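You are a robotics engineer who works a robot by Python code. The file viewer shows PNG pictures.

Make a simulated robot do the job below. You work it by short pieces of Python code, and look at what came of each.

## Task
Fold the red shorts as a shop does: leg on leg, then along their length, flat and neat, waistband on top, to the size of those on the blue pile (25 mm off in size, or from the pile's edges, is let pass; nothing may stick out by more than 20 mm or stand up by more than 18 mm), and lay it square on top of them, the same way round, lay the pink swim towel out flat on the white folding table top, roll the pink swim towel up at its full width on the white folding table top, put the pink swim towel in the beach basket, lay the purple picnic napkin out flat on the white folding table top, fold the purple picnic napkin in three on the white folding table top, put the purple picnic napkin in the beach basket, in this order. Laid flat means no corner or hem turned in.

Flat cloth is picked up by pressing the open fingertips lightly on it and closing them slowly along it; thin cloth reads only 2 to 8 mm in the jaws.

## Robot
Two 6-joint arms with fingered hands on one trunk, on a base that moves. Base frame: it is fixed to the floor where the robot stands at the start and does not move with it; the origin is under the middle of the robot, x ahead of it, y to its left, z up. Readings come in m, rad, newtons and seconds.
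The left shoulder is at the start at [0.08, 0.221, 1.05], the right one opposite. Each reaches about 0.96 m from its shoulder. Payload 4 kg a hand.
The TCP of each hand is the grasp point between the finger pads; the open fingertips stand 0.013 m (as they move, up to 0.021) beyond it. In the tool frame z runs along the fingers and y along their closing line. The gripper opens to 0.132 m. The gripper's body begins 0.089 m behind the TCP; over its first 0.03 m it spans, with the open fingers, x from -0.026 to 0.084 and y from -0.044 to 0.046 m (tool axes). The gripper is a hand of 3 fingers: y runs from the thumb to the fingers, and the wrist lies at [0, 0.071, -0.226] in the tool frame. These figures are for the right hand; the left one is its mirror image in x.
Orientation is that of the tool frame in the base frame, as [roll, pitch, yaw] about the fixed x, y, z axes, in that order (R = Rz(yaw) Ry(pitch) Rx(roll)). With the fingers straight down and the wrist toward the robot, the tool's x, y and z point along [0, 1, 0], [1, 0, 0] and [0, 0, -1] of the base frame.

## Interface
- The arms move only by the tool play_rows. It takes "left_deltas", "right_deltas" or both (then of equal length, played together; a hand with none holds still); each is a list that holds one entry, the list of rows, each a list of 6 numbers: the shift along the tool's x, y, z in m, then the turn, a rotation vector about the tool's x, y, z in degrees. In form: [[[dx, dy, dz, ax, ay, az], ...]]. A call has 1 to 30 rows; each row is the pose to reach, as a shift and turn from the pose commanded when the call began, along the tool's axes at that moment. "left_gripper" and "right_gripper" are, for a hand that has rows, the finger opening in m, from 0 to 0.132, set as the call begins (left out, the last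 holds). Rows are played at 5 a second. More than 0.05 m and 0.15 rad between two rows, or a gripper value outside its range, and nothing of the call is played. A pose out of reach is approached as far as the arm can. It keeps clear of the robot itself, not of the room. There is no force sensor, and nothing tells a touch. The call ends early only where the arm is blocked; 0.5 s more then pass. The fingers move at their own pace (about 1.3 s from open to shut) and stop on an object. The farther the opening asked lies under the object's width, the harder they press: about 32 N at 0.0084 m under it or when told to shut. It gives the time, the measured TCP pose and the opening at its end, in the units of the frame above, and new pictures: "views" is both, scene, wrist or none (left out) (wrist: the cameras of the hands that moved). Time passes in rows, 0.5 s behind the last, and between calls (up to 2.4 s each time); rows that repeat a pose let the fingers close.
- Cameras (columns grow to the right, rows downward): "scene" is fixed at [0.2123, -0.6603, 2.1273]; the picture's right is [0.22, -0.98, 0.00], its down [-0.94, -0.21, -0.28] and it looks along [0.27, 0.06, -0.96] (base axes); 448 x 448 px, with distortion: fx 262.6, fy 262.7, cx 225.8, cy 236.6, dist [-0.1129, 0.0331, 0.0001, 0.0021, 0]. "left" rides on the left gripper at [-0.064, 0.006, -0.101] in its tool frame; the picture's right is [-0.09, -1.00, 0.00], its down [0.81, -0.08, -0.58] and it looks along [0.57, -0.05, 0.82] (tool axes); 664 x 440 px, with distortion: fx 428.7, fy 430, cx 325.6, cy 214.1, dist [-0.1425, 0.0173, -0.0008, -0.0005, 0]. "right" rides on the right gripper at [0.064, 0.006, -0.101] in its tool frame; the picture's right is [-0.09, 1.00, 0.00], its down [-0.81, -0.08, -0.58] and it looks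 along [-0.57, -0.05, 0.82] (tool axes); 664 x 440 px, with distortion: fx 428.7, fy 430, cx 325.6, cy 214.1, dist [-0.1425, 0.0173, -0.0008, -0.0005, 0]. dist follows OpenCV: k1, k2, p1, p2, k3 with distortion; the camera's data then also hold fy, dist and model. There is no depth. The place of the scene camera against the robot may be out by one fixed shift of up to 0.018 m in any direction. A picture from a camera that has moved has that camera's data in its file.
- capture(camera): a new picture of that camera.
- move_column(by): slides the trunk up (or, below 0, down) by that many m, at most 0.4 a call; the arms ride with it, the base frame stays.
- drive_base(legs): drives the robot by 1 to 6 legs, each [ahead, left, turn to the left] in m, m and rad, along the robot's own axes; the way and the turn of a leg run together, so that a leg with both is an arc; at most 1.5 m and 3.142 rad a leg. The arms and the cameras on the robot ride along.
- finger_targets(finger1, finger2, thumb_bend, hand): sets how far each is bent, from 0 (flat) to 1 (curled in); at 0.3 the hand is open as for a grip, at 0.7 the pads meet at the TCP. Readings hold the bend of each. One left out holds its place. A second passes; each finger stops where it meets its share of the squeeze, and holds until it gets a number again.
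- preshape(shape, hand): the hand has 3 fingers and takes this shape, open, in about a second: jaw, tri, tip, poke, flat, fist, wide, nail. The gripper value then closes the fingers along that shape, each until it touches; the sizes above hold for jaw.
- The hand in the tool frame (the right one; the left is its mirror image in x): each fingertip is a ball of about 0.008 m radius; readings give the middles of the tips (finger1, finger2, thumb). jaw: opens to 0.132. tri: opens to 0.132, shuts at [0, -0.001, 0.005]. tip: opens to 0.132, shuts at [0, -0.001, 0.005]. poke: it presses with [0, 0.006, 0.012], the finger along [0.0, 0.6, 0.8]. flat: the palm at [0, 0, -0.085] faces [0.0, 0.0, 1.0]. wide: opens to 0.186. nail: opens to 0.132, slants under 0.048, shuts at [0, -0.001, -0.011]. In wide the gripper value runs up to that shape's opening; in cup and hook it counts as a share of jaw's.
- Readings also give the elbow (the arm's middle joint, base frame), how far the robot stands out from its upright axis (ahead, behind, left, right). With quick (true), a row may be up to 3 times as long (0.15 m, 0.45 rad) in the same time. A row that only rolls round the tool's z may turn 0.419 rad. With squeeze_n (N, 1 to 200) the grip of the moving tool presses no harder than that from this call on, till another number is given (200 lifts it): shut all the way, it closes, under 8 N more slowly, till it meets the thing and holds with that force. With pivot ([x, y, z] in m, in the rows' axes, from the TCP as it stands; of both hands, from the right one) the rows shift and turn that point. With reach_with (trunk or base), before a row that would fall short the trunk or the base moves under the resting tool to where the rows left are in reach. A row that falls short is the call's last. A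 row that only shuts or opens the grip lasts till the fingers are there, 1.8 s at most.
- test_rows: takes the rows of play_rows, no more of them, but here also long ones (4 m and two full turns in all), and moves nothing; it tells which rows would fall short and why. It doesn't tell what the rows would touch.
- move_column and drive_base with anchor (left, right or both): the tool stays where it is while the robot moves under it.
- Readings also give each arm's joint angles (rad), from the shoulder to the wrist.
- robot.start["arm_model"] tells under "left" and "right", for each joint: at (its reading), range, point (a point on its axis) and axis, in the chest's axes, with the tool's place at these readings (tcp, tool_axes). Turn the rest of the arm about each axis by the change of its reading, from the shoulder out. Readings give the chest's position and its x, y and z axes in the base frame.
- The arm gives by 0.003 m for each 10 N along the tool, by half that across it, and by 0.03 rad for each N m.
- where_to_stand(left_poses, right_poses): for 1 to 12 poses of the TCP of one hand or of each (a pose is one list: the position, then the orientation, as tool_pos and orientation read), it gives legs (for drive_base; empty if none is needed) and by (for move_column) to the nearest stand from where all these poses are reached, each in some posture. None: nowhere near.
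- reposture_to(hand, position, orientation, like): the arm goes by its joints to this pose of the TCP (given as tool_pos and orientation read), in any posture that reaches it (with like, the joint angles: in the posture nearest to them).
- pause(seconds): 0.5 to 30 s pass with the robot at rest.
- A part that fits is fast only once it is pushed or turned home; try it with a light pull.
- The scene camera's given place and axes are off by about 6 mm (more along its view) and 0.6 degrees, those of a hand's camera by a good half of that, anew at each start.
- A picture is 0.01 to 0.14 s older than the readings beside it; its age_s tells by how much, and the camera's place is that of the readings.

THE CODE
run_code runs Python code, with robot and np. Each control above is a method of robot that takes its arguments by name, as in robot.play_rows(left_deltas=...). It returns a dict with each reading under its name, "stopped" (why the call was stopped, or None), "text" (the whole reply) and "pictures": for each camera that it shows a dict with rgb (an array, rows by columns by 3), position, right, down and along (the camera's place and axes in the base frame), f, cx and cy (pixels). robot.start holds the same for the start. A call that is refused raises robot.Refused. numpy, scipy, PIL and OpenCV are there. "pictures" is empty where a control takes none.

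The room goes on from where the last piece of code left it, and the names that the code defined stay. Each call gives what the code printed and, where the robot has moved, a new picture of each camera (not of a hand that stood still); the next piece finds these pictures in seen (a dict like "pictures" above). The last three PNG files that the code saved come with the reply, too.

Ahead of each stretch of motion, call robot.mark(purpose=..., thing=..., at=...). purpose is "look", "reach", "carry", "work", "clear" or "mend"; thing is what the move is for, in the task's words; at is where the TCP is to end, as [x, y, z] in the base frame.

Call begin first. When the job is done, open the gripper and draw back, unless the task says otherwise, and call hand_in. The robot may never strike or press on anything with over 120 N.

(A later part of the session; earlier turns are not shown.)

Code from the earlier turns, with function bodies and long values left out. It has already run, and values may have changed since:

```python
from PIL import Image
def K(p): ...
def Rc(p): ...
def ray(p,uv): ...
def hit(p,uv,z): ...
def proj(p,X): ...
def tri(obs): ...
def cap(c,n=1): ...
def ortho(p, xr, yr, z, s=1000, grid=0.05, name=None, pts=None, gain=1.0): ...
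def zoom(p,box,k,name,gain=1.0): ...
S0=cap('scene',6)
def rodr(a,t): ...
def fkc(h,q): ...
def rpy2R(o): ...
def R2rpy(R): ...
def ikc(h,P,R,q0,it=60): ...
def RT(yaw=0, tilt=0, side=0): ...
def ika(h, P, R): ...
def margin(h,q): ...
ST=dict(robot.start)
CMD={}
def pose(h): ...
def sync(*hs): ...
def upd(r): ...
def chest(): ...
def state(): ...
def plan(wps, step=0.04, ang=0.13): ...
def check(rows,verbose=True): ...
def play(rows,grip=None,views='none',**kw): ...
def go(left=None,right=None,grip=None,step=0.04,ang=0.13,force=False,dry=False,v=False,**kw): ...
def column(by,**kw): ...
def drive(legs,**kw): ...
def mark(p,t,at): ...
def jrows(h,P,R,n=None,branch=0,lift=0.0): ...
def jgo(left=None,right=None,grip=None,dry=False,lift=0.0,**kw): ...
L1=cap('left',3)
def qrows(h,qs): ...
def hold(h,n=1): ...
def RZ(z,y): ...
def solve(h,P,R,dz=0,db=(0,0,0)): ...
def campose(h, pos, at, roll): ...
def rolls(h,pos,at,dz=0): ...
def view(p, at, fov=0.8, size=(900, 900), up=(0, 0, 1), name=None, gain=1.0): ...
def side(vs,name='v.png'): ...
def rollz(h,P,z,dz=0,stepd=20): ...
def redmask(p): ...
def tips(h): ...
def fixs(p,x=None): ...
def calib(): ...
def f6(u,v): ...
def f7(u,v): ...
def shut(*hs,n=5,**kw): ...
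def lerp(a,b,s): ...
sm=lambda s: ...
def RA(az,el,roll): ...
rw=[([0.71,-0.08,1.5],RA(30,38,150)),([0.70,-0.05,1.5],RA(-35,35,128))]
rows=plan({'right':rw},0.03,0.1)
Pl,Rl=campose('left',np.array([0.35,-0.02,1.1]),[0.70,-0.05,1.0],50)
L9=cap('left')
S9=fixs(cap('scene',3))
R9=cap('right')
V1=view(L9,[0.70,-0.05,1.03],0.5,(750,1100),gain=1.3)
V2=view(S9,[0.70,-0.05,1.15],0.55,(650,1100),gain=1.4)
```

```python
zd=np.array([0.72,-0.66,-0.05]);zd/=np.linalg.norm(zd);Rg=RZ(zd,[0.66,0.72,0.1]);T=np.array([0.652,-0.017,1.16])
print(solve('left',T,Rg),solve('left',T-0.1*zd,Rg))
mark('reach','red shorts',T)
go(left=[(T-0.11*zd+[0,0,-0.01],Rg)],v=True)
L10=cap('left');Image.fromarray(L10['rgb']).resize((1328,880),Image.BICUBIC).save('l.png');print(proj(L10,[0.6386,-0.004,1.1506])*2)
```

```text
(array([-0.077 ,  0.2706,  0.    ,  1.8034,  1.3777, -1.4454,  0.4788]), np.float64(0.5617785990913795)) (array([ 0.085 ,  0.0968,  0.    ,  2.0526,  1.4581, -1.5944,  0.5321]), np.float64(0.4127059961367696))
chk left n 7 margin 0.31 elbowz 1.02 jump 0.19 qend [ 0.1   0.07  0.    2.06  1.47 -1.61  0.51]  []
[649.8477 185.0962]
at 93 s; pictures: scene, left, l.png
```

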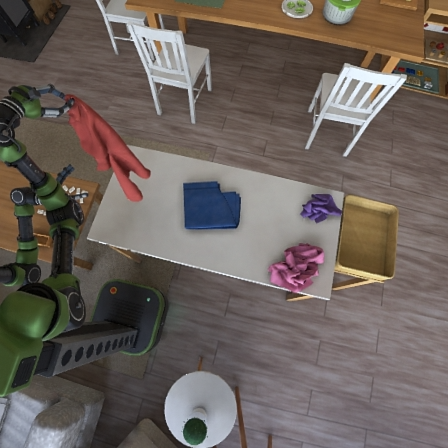

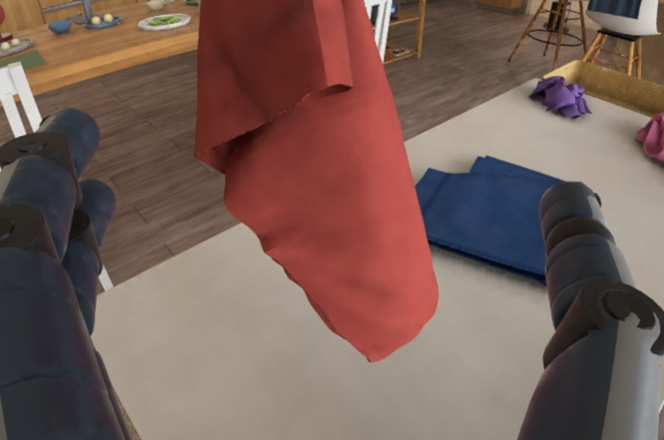

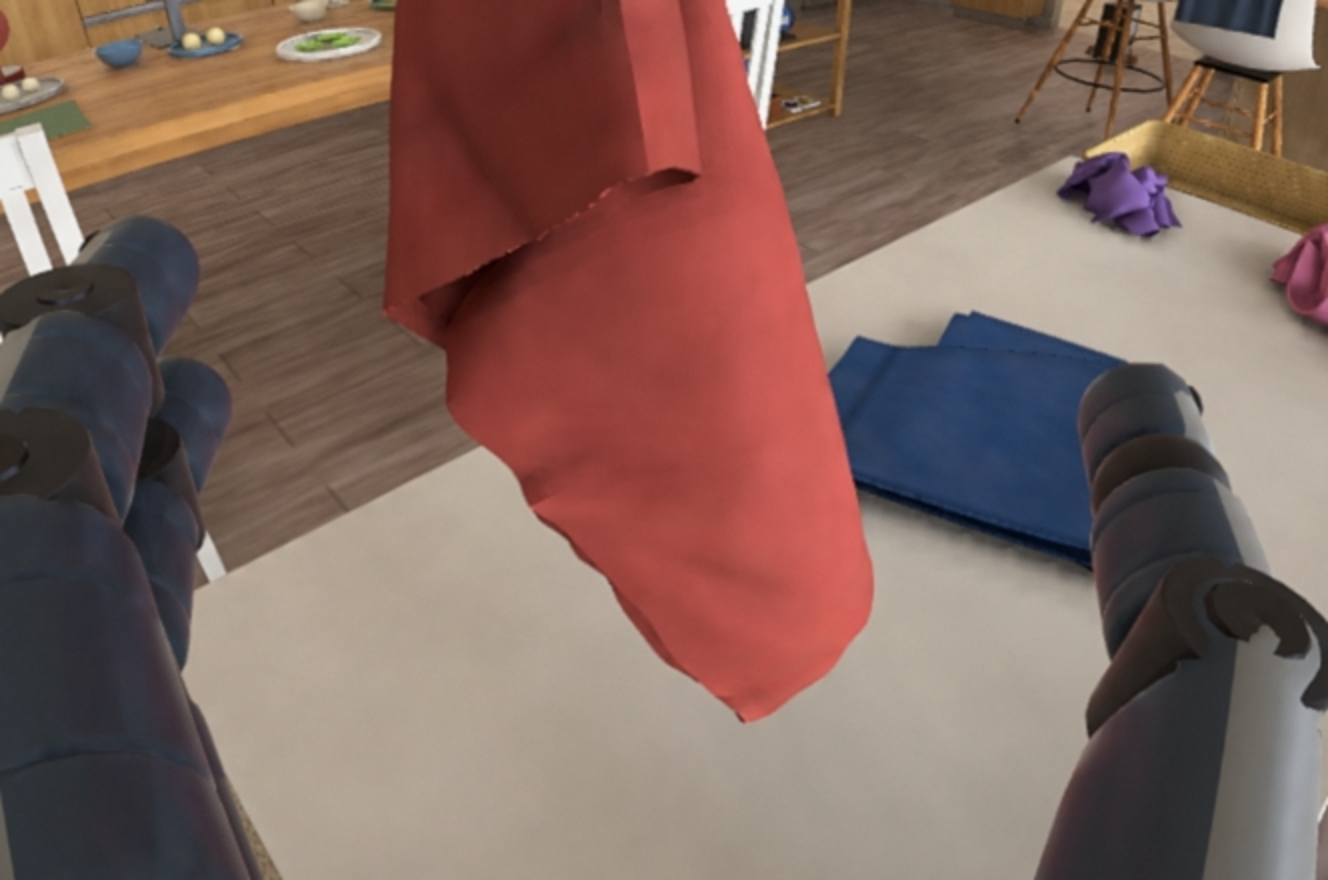

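```python
for b in ((648,170),(672,166),(700,174)): print(tri([(L9,[532/4,550/4]),(L10,f7(*b))]))
print(tri([(L9,[870/4,838/4]),(L10,f7(385,312))]))
print(tri([(V1,[447,928]),(L10,f7(745,720))]))
```

```text
(array([ 0.6403, -0.0028,  1.1514]), [array([-1.3, -4.6]), array([-3.1,  5.8])])
(array([ 0.6347, -0.0041,  1.152 ]), [array([-2.3, -7.4]), array([-5. ,  9.3])])
(array([ 0.6269, -0.0049,  1.1513]), [array([-2.8, -8.7]), array([-5.9, 10.9])])
(array([0.7731, 0.0103, 1.0676]), [array([0.1, 1. ]), array([ 0.6, -1.2])])
(array([ 0.6436, -0.0703,  0.8719]), [array([-12.9,  11.2]), array([ 3.1, -6.8])])
at 93 s; pictures: none, as the robot has not moved
```

```python
zd=np.array([0.84,-0.52,-0.05]);zd/=np.linalg.norm(zd);Rg=RZ(zd,[0.52,0.84,0.1]);T=np.array([0.653,-0.010,1.163])
mark('reach','red shorts',T)
go(left=[(T-0.05*zd,Rg),(T,Rg)],step=0.025,grip={'left':0.075},v=True)
La=cap('left')
shut('left')
Image.fromarray(La['rgb']).save('l.png')
```

```text
chk left n 5 margin 0.49 elbowz 1.03 jump 0.10 qend [-0.13  0.19  0.    1.92  1.24 -1.25  0.57]  []
left w 0.0002 [[-0.0122, 0.0057, 0.006], [0.0123, 0.0047, 0.0077], [-0.0004, -0.0082, 0.0049]]
at 99 s; pictures: scene, left, l.png
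```

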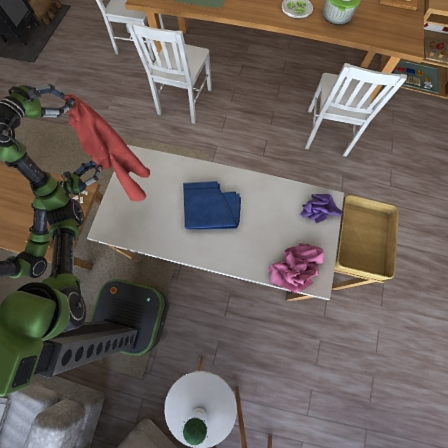

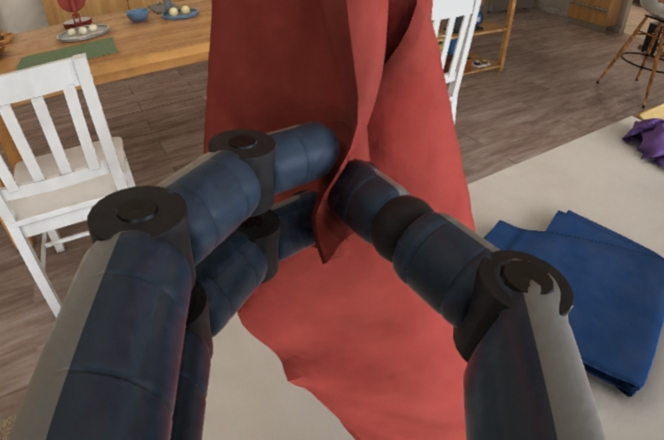

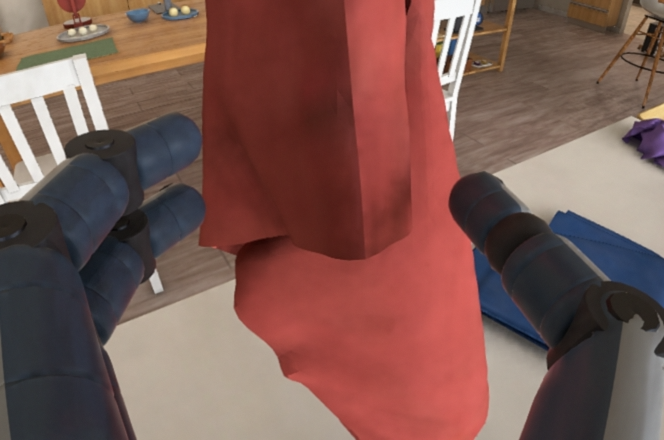

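```python
def segs(h,q):
    C,A=chest();p,r,pts,_=fkc(h,q);W=lambda x:A@x+C
    sx=-1 if h=='left' else 1
    palm=p+r@np.array([0,0,-0.11]);cam=p+r@np.array([sx*0.07,0.006,-0.105])
    return [(W(pts[1]),W(pts[2]),0.055),(W(pts[2]),W(pts[4]),0.055),(W(pts[4]),W(palm),0.055),(W(palm),W(p),0.03),(W(palm),W(cam),0.025)]
def sdist(a,b,c,d):
    t=np.linspace(0,1,9)[:,None];X=a+(b-a)*t;Y=c+(d-c)*t
    return np.linalg.norm(X[:,None]-Y[None],axis=2).min()
def armgap(ql,qr): return min(sdist(a,b,c,d)-r1-r2 for a,b,r1 in segs('left',ql) for c,d,r2 in segs('right',qr))
def qpath(h,L):
    C,A=chest();q=np.array(ST[h+'_joint angles']);out=[]
    for P,R in L:
        S=ika(h,A.T@(P-C),A.T@R)
        if S: q=min(S,key=lambda s:np.abs(s-q).sum())
        out.append(q)
    return out
def gaps(rows):
    n=len(next(iter(rows.values())))
    Q={h:(qpath(h,rows[h]) if h in rows else [np.array(ST[h+'_joint angles'])]*n) for h in ('left','right')}
    return np.array([armgap(a,b) for a,b in zip(Q['left'],Q['right'])])
lw=[([0.64,0.03,1.2],RA(-35,5,-90)),([0.63,0.08,1.33],RA(-45,20,-130)),([0.63,0.03,1.48],RA(-55,35,-160))]
rw=[([0.70,-0.15,1.47],RA(15,35,135)),([0.69,-0.24,1.36],RA(40,35,140)),([0.66,-0.19,1.2],RA(50,30,140))]
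print(CMD['left'][1],RA(-32,3,-90))
rows=plan({'left':lw,'right':rw},0.035);print(check(rows),gaps(rows).round(2))
```

```text
[[ 0.0102  0.528   0.8492]
 [ 0.112   0.8433 -0.5257]
 [-0.9937  0.1005 -0.0505]] [[-0.0444  0.5299  0.8469]
 [ 0.0277  0.848  -0.5292]
 [-0.9986  0.     -0.0523]]
chk left n 18 margin 0.33 elbowz 1.04 jump 0.20 qend [ 0.01  1.    0.    1.94  1.21 -1.44  2.67]  []
chk right n 18 margin 0.41 elbowz 1.08 jump 0.21 qend [ 0.35  0.48  0.    1.75  1.66 -1.6   1.64]  []
True [0.11 0.12 0.13 0.16 0.19 0.22 0.25 0.25 0.24 0.24 0.24 0.25 0.27 0.25 0.24 0.25 0.27 0.29]
at 99 s; pictures: none, as the robot has not moved
```

```python
mark('work','red shorts',[0.63,0.03,1.48])
play(rows)
Pr,Rr=campose('right',np.array([0.44,-0.42,1.22]),[0.63,0.03,1.15],90);print(Pr,solve('right',Pr,Rr))
mark('clear','red shorts',Pr)
play({'right':hold('right',3)},grip={'right':0.132})
go(right=[([0.58,-0.27,1.22],RA(48,20,150)),(Pr,Rr)],v=True)
upd(robot.pause(seconds=2))
R11=cap('right');S11=fixs(cap('scene'))
V1=view(R11,[0.63,0.03,1.15],0.72,(650,1100),gain=1.3);V2=view(S11,[0.63,0.03,1.15],0.55,(650,1100),gain=1.4);side([V1,V2])
```

```text
[ 0.4939 -0.3132  1.2051] (array([ 0.7916, -0.0988,  0.    ,  2.1968,  2.049 , -1.2246,  1.7765]), np.float64(0.3688424845219145))
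chk right n 8 margin 0.37 elbowz 1.02 jump 0.08 qend [ 0.79 -0.1   0.    2.2   2.05 -1.22  1.78]  []
at 111 s; pictures: scene, right, left, v.png
```

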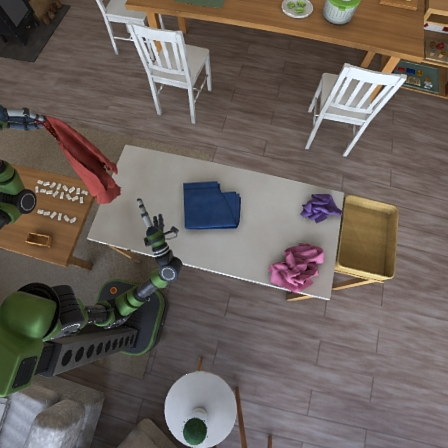

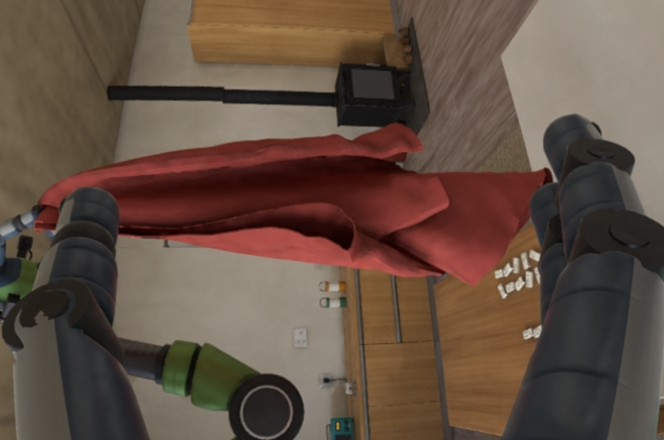

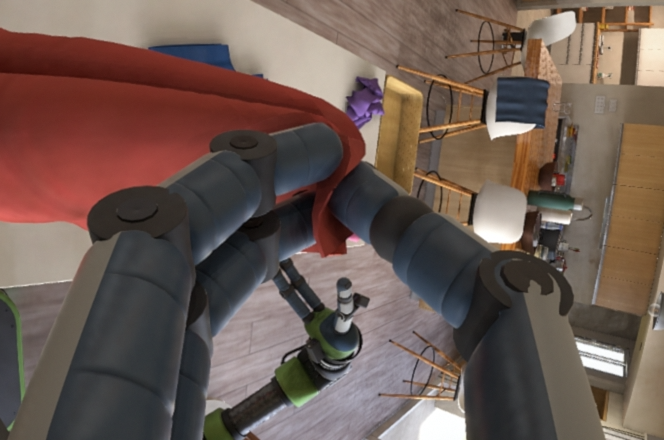

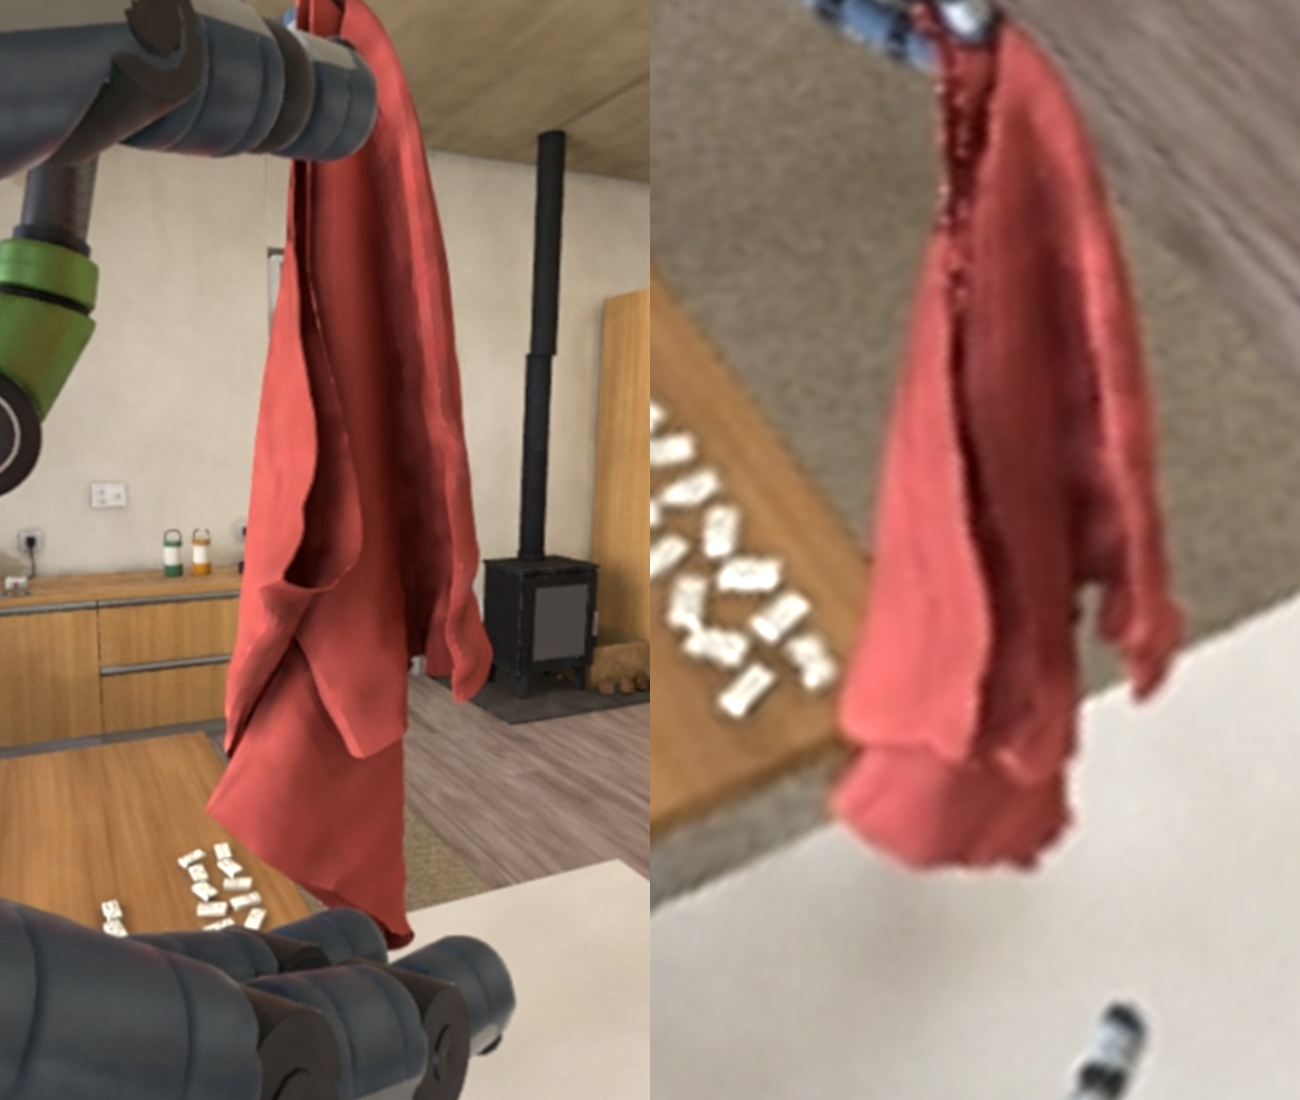

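```python
R11=cap('right');S11=fixs(cap('scene'))
V1=view(R11,[0.6,0.0,1.1],0.28,(750,900),gain=1.5);V2=view(S11,[0.6,0.0,1.1],0.28,(750,900),gain=1.4);side([V1,V2])
```

```text
at 113 s; pictures: v.png
```

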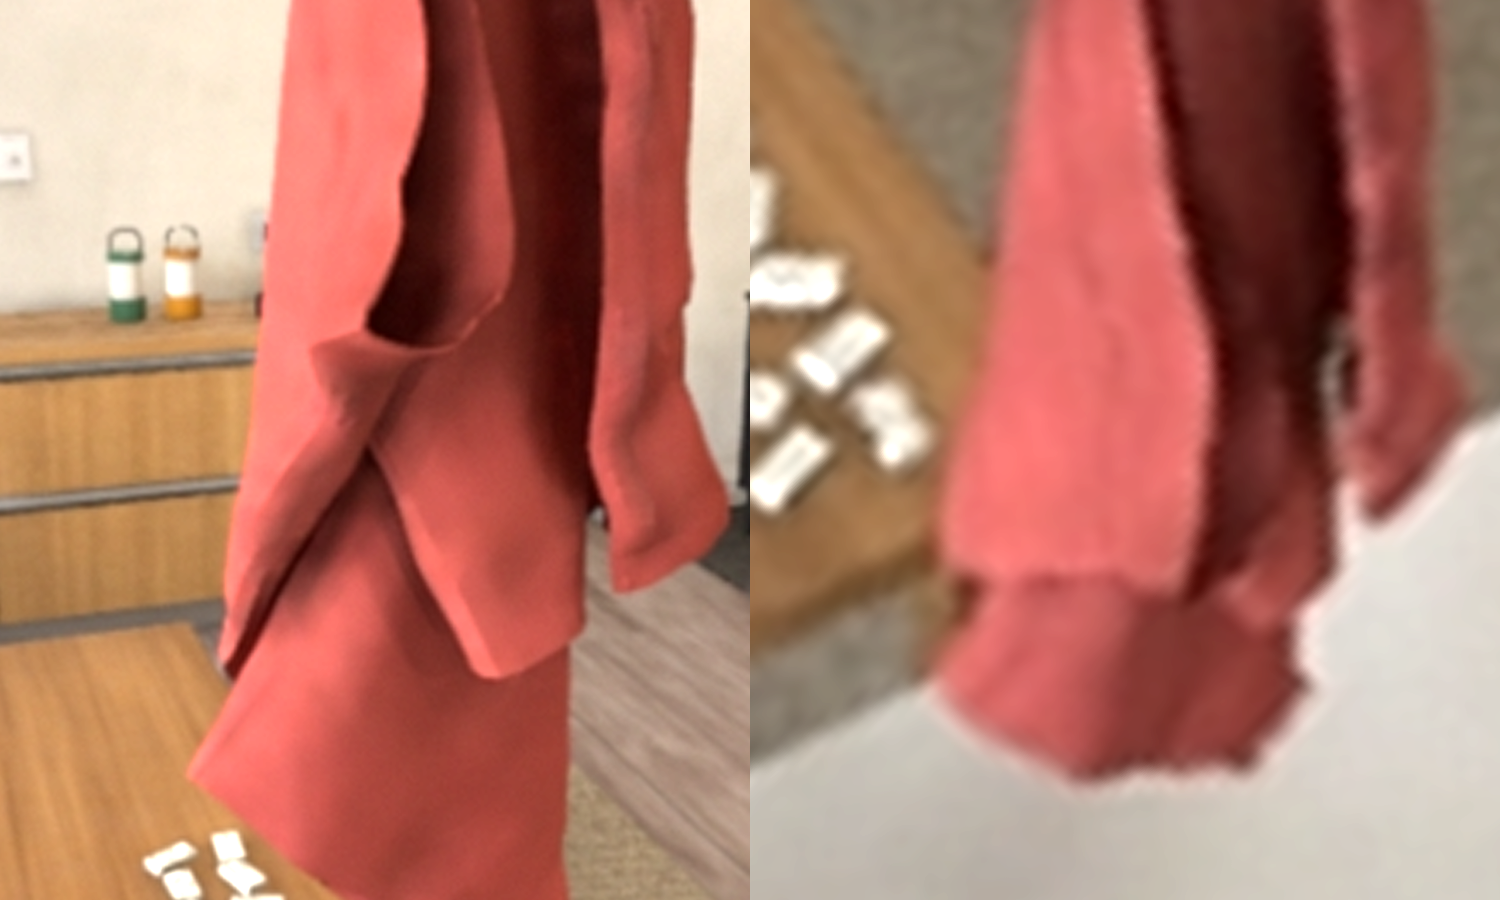

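```python
for a,b in (((312,350),(432,592)),((228,672),(197,560)),((490,678),(510,628)),((618,592),(625,520)),((190,775),(330,785))):
    print(tri([(V1,a),(V2,b)]))
T=tri([(V1,(312,350)),(V2,(432,592))])[0]
for az,el in ((60,10),(45,10),(70,25)):
    print(az,el)
    for roll in (-80,-100,-120,-140,100,140):
        q,m=solve('right',T,RA(az,el,roll));print(roll,q.round(2),round(m,2))
```

```text
(array([ 0.5596, -0.0855,  1.1527]), [array([29.9, -6.5]), array([-24.2,   8.4])])
(array([0.5623, 0.0495, 1.0101]), [array([-3.9,  1.1]), array([ 3.8, -1.8])])
(array([ 0.623 , -0.0424,  1.0376]), [array([ 5.4, -0.7]), array([-5. ,  1.2])])
(array([ 0.6693, -0.0366,  1.0569]), [array([ 5.8, -0.4]), array([-5.6,  0.6])])
(array([ 0.534 , -0.0645,  1.0366]), [array([ 38.5, -14.8]), array([-30.3,  17.8])])
60 10
-80 [ 0.07 -0.06  0.    2.29  0.47 -0.98 -1.93] 0.27
-100 [ 0.08 -0.1   0.    2.26  0.69 -0.73 -2.37] 0.31
-120 [ 0.1  -0.11  0.    2.19  1.12 -0.6  -3.01] -0.01
-140 [ 0.13 -0.1   0.    2.12  1.59 -0.66  2.59] 0.41
100 [ 0.22  0.23  0.    1.87  1.75 -1.91  0.79] 0.1
140 [ 0.22  0.12  0.    1.87  1.96 -1.55  1.27] 0.45
45 10
-80 [-0.1  -0.15  0.    2.38 -0.04 -0.91 -1.52] 0.18
-100 [-0.09 -0.19  0.    2.35  0.   -0.6  -1.82] 0.22
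-120 [-0.06 -0.22  0.    2.29  0.36 -0.33 -2.41] 0.27
-140 [-0.01 -0.21  0.    2.23  1.36 -0.3   2.65] 0.33
100 [ 0.19  0.08  0.    2.06  1.6  -1.66  0.81] 0.34
140 [ 0.17 -0.03  0.    2.05  1.84 -1.28  1.21] 0.52
70 25
-80 [ 0.08  0.13  0.    2.27  0.48 -1.35 -2.1 ] 0.3
-100 [ 0.11  0.08  0.    2.25  0.68 -1.13 -2.47] 0.32
-120 [ 0.14  0.06  0.    2.2   0.97 -1.01 -2.93] 0.07
-140 [ 0.17  0.07  0.    2.13  1.29 -1.01  2.87] 0.14
100 [ 0.18  0.4   0.    1.8   1.7  -2.14  1.01] -0.13
140 [ 0.21  0.29  0.    1.84  1.83 -1.75  1.54] 0.26
at 113 s; pictures: none, as the robot has not moved
```

```python
Rg=RA(60,12,-136);T=np.array([0.555,-0.05,1.135]);print(solve('right',T,Rg),solve('right',T-0.1*Rg[:,2],Rg))
mark('reach','red shorts',T)
jgo(right=(T-0.11*Rg[:,2],Rg),grip={'right':0.09})
R12=cap('right');V3=view(R12,T,0.2,(900,900),gain=1.5);side([V1,V3])
```

```text
(array([ 0.0166, -0.1295,  0.    ,  2.1346,  1.441 , -0.5508,  2.7033]), np.float64(0.29870452391834057)) (array([ 0.3246, -0.2018,  0.    ,  2.2659,  1.5357, -0.8305,  2.7588]), np.float64(0.24317053046668846))
at 116 s; pictures: scene, right, v.png
```

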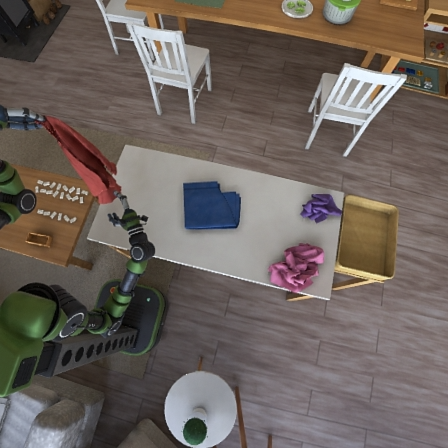

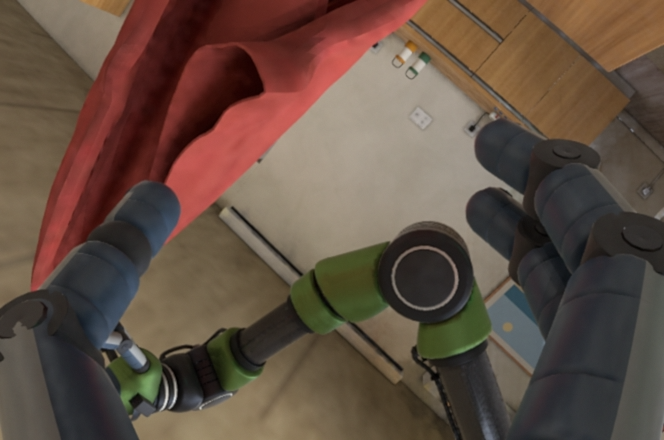

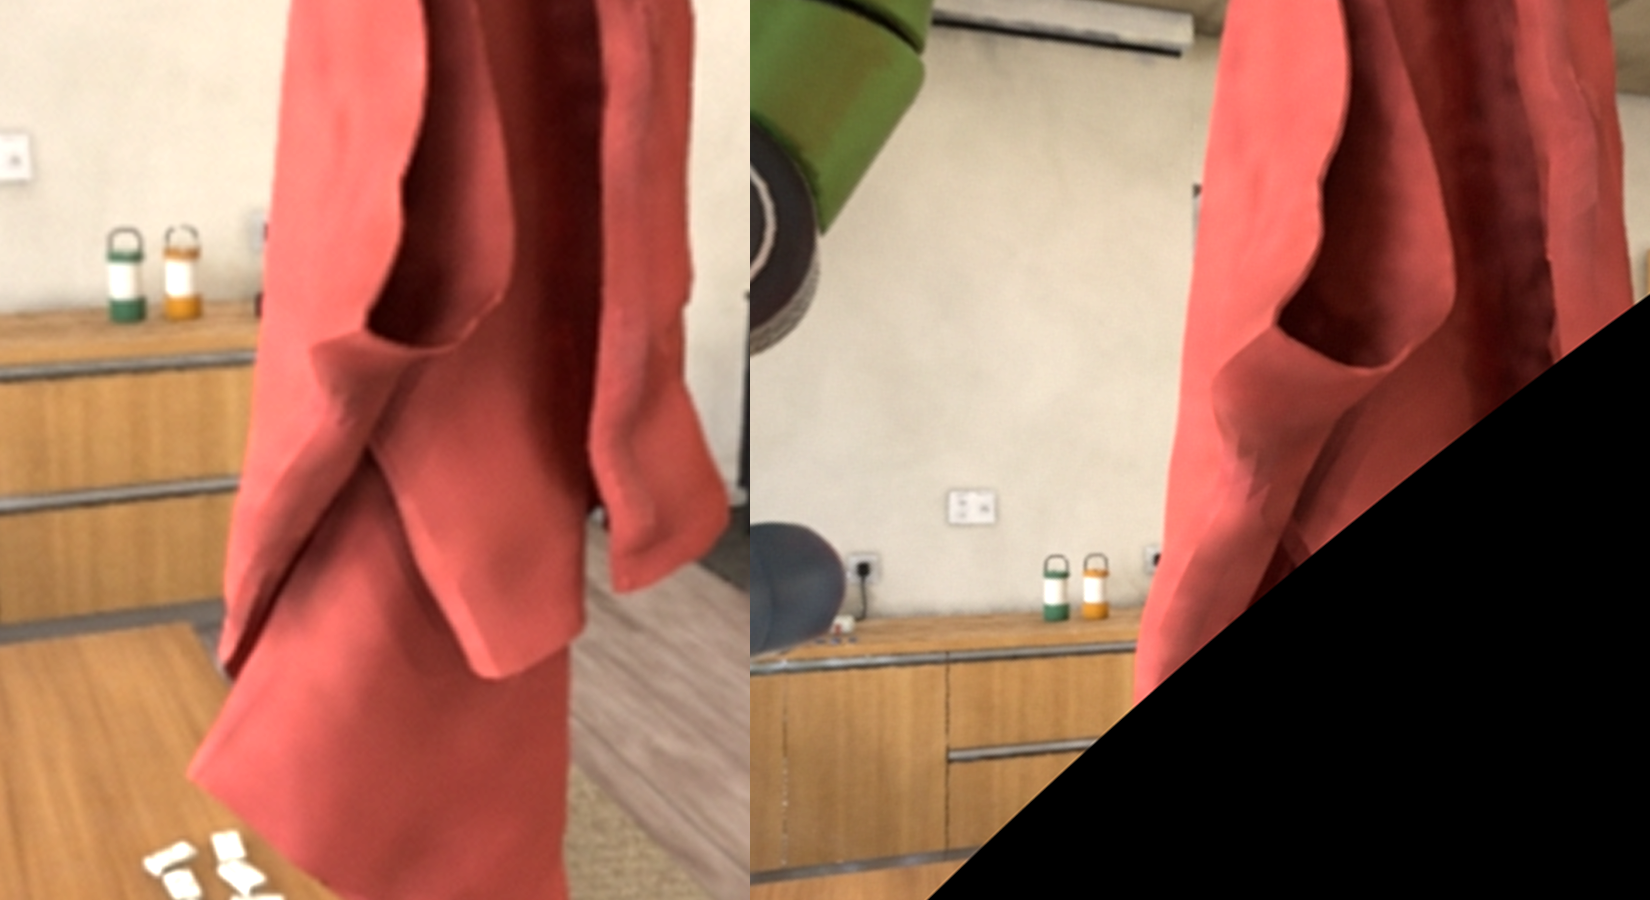

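```python
for a,b in (((312,350),(462,385)),((366,330),(527,323)),((440,350),(625,368)),((503,293),(703,300)),((401,182),(571,182)),((368,445),(545,520))):
    print(tri([(V1,a),(V3,b)]))
print(V1['position'],V3['position'])
print(proj(V2,tri([(V1,(366,330)),(V3,(527,323))])[0]))
```

```text
(array([ 0.5551, -0.0665,  1.148 ]), [array([-11.8,  -1.2]), array([14.3,  1.5])])
(array([ 0.5599, -0.091 ,  1.1576]), [array([-15.6,  -2.8]), array([20. ,  3.4])])
(array([ 0.5828, -0.0844,  1.1502]), [array([-10.8,  -4.1]), array([13.8,  4.7])])
(array([ 0.5986, -0.0874,  1.1641]), [array([-9.7, -4.4]), array([12.3,  4.8])])
(array([ 0.5767, -0.0729,  1.1901]), [array([-11.3,  -2.5]), array([13.4,  2.6])])
(array([ 0.5753, -0.0583,  1.1192]), [array([-3.4, -1.3]), array([4.2, 1.5])])
[ 0.4433 -0.4204  1.2239] [ 0.4831 -0.259   1.1335]
[418.6392 603.5765]
at 116 s; pictures: none, as the robot has not moved
```

```python
Rg=RA(66,12,-132);T=np.array([0.573,-0.070,1.163]);print(solve('right',T,Rg),Rg[:,1])
mark('reach','red shorts',T)
go(right=[(T-0.055*Rg[:,2],Rg),(T,Rg)],step=0.025,grip={'right':0.12},v=True)
Ra=cap('right');Image.fromarray(Ra['rgb']).save('r.png')
```

```text
(array([ 0.1105, -0.0019,  0.    ,  2.0996,  1.3763, -0.7256,  2.9191]), np.float64(0.08288026569835338)) [-0.7355  0.1752 -0.6545]
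chk right n 6 margin 0.06 elbowz 1.02 jump 0.08 qend [ 0.11 -0.    0.    2.1   1.38 -0.73  2.92]  []
at 119 s; pictures: scene, right, r.png
```

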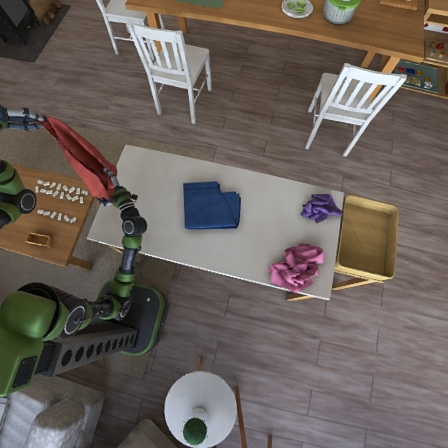

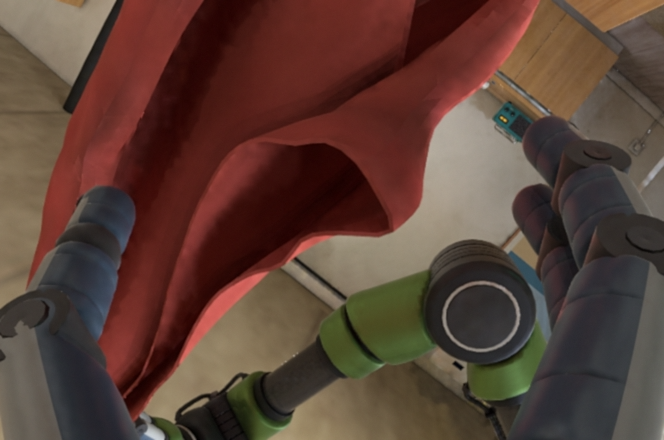

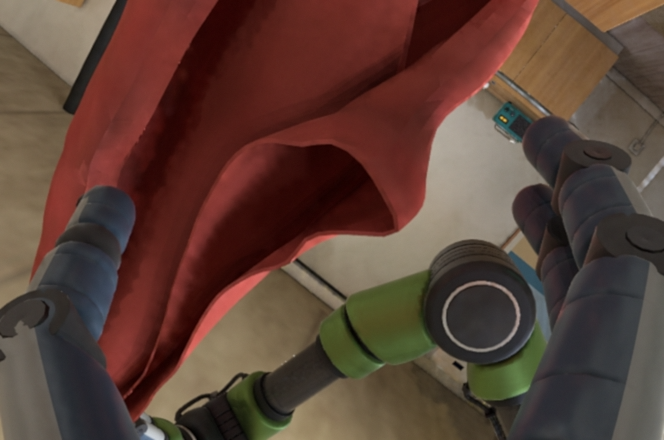

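```python
Ra=cap('right');P,R=pose('right')
zoom(Ra,(150,60,520,320),3.5,'r.png',1.4)
for a,b in (((392,233),(527,323)),((420,203),(462,385)),((245,146),(703,300)),((325,143),(625,368)),((212,300),(571,182))):
    X,e=tri([(Ra,a),(V3,b)]);print(X,e,'tool',R.T@(X-P))
```

```text
[ 0.5546 -0.0935  1.157 ] [array([-2.3,  2.1]), array([-0.8,  3.7])] tool [ 0.0062  0.014  -0.0274]
[ 0.5512 -0.0689  1.1492] [array([ 3.1, -3.1]), array([ 0.8, -5.8])] tool [-0.0002  0.0258 -0.0051]
[ 0.5954 -0.0873  1.1642] [array([-2.3,  1.6]), array([-1.5,  3.2])] tool [ 0.0209 -0.0197 -0.0071]
[ 0.5799 -0.0842  1.1512] [array([ 0.3, -0.3]), array([ 0.1, -0.5])] tool [ 0.0205  0.0009 -0.0077]
[ 0.5716 -0.0941  1.1906] [array([37.7, -6.1]), array([ 40.4, -31.8])] tool [-0.0085 -0.0206 -0.0281]
at 120 s; pictures: r.png
```

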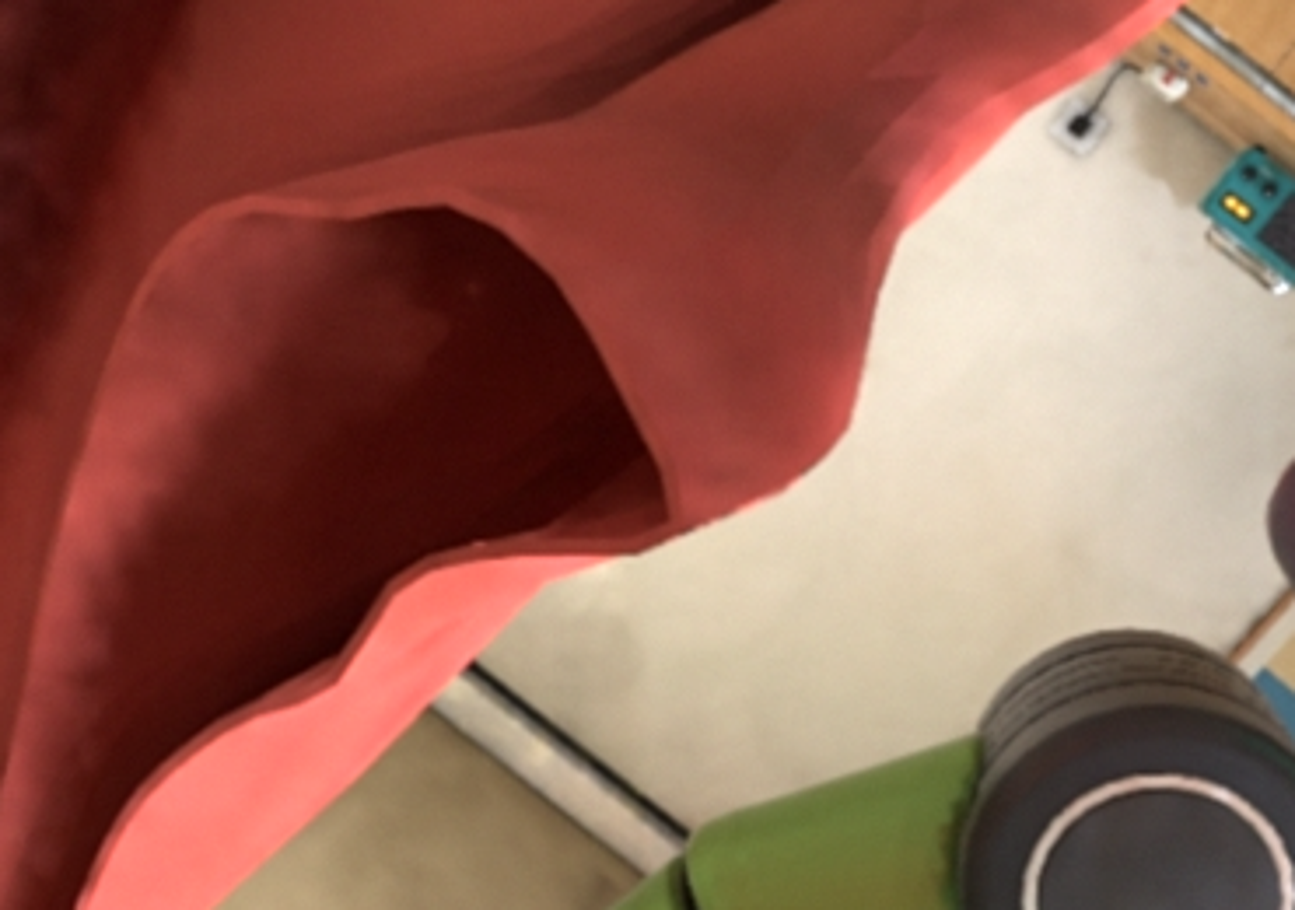

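```python
def toolp(h,d): return CMD[h][0]+CMD[h][1]@np.array(d,float)
P0=CMD['right'][0].copy();R=CMD['right'][1]
p1=P0+R@np.array([0.009,0.014,-0.026]);p2=P0+R@np.array([0.007,0.016,-0.008])
play({'right':[(P0+R@np.array([0.005,0.008,-0.022]),R)]+[(p1,R)]*4},grip={'right':0.036})
Ra=cap('right')
go(right=[p2],step=0.01)
Rb=cap('right')
side([Ra,Rb])
```

```text
at 123 s; pictures: scene, right, v.png
```

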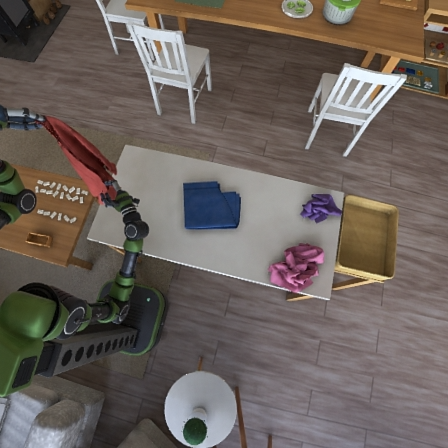

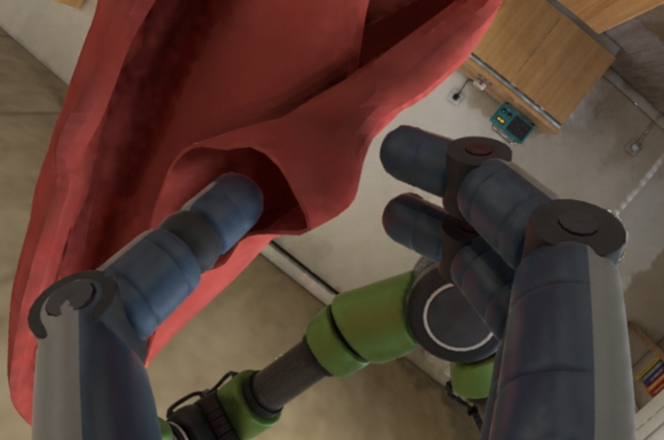

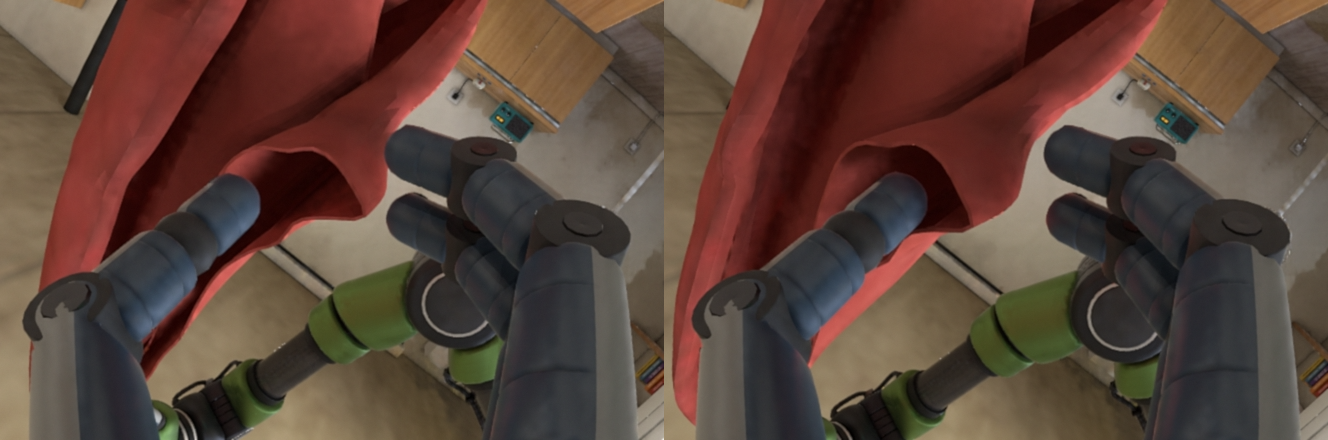

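```python
p3=toolp('right',[0,-0.002,0.007])
play({'right':[(p3,R)]*5},grip={'right':0.0});print(ST['right_fingertips'])
```

```text
[[0.012, 0.0076, 0.0061], [-0.0121, 0.0091, 0.0062], [-0.0003, -0.0051, 0.0054]]
at 125 s; pictures: scene, right
```

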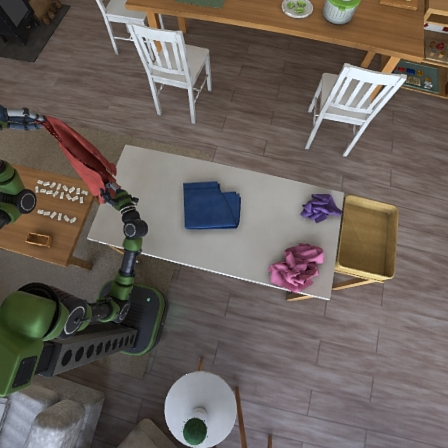

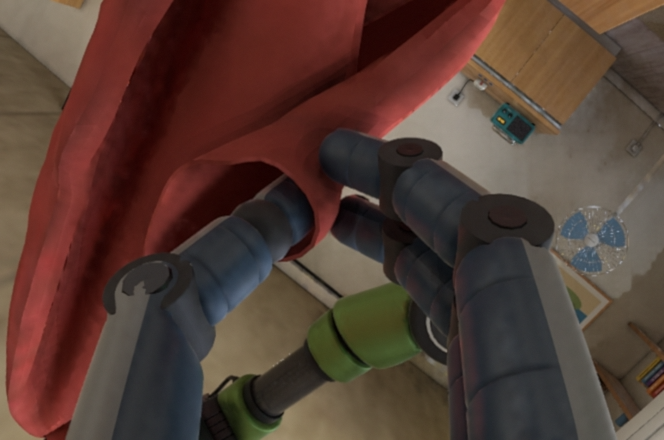

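```python
print('foot',hit(L1,[[276,17],[294,15]],0.0),'base',hit(L1,[[20,110],[150,25],[195,35],[120,247],[212,224]],0.2))
S0c=fixs(S0)
pile=np.array([[160,158],[570,135],[620,275],[790,262],[800,690],[190,700]])/12+[170,170]-.5
print(hit(S0c,pile,0.815))
lw=[([0.62,0.10,1.42],RA(-52,40,-160)),([0.60,0.13,1.35],RA(-50,45,-160))]
rw=[([0.58,-0.16,1.24],RA(45,30,-190)),([0.60,-0.205,1.35],RA(20,45,125))]
rows=plan({'left':lw,'right':rw},0.03,0.11);print(check(rows),gaps(rows).round(2),[round(np.linalg.norm(a[0]-b[0]),3) for a,b in zip(rows['left'],rows['right'])])
mark('work','red shorts',[0.60,0.13,1.35])
play(rows);upd(robot.pause(seconds=1));state()
S12=fixs(cap('scene'));V2=view(S12,[0.6,-0.03,1.12],0.7,(1000,900),gain=1.3,name='v.png')
```

```text
foot [[0.4175 0.1358 0.    ]
 [0.4624 0.1245 0.    ]] base [[-0.2361  0.2063  0.2   ]
 [ 0.1878  0.2464  0.2   ]
 [ 0.2703  0.1897  0.2   ]
 [-0.2377 -0.2568  0.2   ]
 [ 0.0688 -0.2752  0.2   ]]
[[ 0.8159 -0.2926  0.815 ]
 [ 0.87   -0.4758  0.815 ]
 [ 0.8056 -0.515   0.815 ]
 [ 0.8297 -0.5895  0.815 ]
 [ 0.6291 -0.638   0.815 ]
 [ 0.5638 -0.3778  0.815 ]]
chk left n 16 margin 0.34 elbowz 1.15 jump 0.02 qend [ 0.2   0.73  0.    2.12  1.28 -1.6   2.61]  []
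chk right n 16 margin 0.20 elbowz 1.02 jump 0.08 qend [ 0.28  0.75  0.    2.23  1.17 -1.79  2.33]  []
True [0.27 0.27 0.27 0.26 0.26 0.25 0.25 0.25 0.26 0.25 0.25 0.25 0.25 0.26 0.26 0.27] [np.float64(0.342), np.float64(0.333), np.float64(0.325), np.float64(0.319), np.float64(0.315), np.float64(0.313), np.float64(0.313), np.float64(0.315), np.float64(0.319), np.float64(0.313), np.float64(0.311), np.float64(0.311), np.float64(0.313), np.float64(0.318), np.float64(0.325), np.float64(0.335)]
left [0.596  0.1329 1.3513] err [-0.004   0.0029  0.0013] rot err 0.5 w 0.0002 q [ 0.21  0.71  0.    2.15  1.29 -1.6   2.62]
right [ 0.5987 -0.2033  1.353 ] err [-0.0013  0.0017  0.003 ] rot err 0.4 w 0.0001 q [ 0.28  0.73  0.    2.25  1.17 -1.79  2.34]
base [-0.0008, -0.0012, -0.004] chest [0.0047, 0.0006, 1.4042] t 130.7
at 131 s; pictures: scene, right, left, v.png
```

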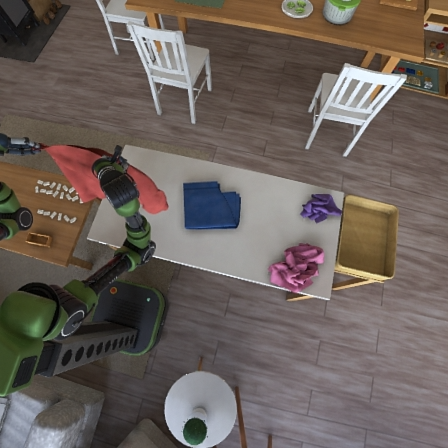

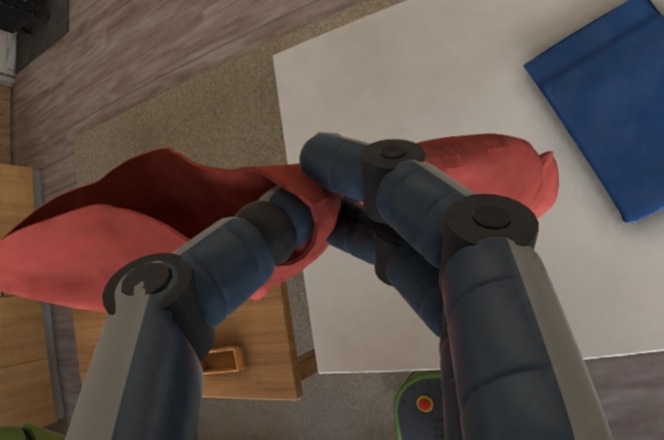

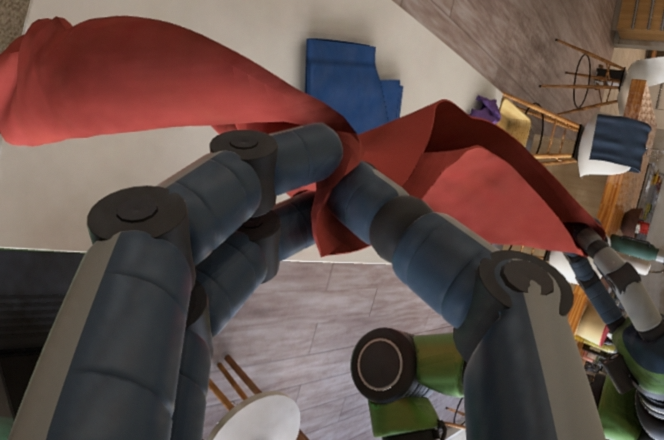

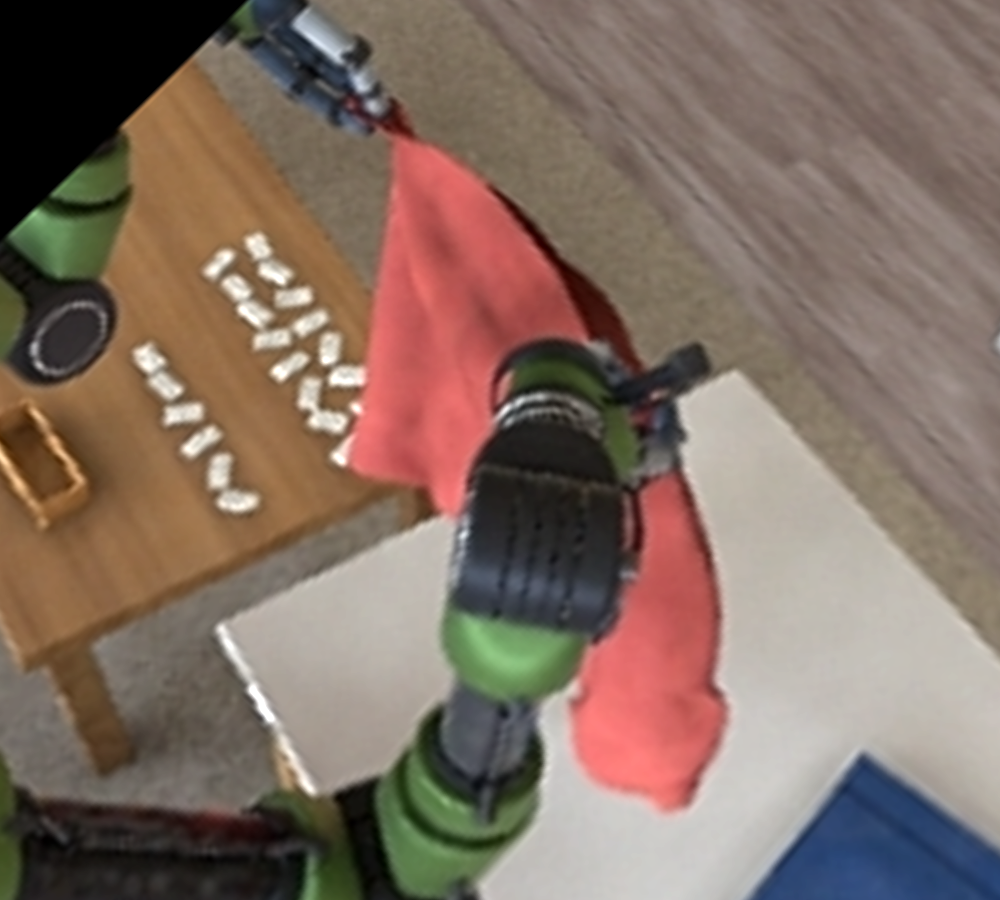

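```python
for dz in (0,0.1,0.18):
  for x in (0.34,0.38,0.42):
    for z in (1.28,1.1):
      out=[]
      for h,y,azs,rl in (('left',0.09,(-40,-55,-70,-85),(-175,-160,-145,-130)),('right',-0.27,(10,30,50,70),(110,125,140,160))):
        best=max(((solve(h,[x,y,z],RA(a,e,r),dz)[1],a,e,r) for a in azs for e in (20,30,45,60) for r in rl))
        out.append((round(best[0],2),)+best[1:])
      print(dz,x,z,str(out).replace('np.float64',''))
zoom(cap('left'),(200,60,664,300),3,'l.png',1.3)
```

```text
0 0.34 1.28 [((0.13), -85, 20, -130), ((0.25), 70, 20, 160)]
0 0.34 1.1 [((0.24), -70, 20, -160), ((0.16), 30, 20, 160)]
0 0.38 1.28 [((0.22), -85, 20, -145), ((0.29), 70, 20, 160)]
0 0.38 1.1 [((0.31), -70, 20, -160), ((0.25), 30, 20, 160)]
0 0.42 1.28 [((0.31), -85, 20, -145), ((0.3), 70, 20, 160)]
0 0.42 1.1 [((0.39), -70, 20, -175), ((0.29), 30, 20, 160)]
0.1 0.34 1.28 [((0.22), -85, 20, -160), ((0.16), 50, 20, 160)]
0.1 0.34 1.1 [((0.43), -55, 20, -175), ((0.28), 10, 20, 160)]
0.1 0.38 1.28 [((0.28), -85, 20, -175), ((0.25), 50, 20, 160)]
0.1 0.38 1.1 [((0.48), -55, 20, -175), ((0.41), 10, 20, 160)]
0.1 0.42 1.28 [((0.38), -85, 20, -175), ((0.32), 50, 20, 160)]
0.1 0.42 1.1 [((0.54), -55, 20, -175), ((0.44), 10, 20, 160)]
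0.18 0.34 1.28 [((0.24), -70, 20, -160), ((0.16), 30, 20, 160)]
0.18 0.34 1.1 [((0.53), -55, 30, -175), ((0.34), 10, 45, 160)]
0.18 0.38 1.28 [((0.31), -70, 20, -160), ((0.25), 30, 20, 160)]
0.18 0.38 1.1 [((0.61), -55, 30, -175), ((0.52), 10, 30, 160)]
0.18 0.42 1.28 [((0.39), -70, 20, -175), ((0.29), 30, 20, 160)]
0.18 0.42 1.1 [((0.67), -55, 30, -175), ((0.61), 10, 20, 160)]
at 134 s; pictures: l.png
```

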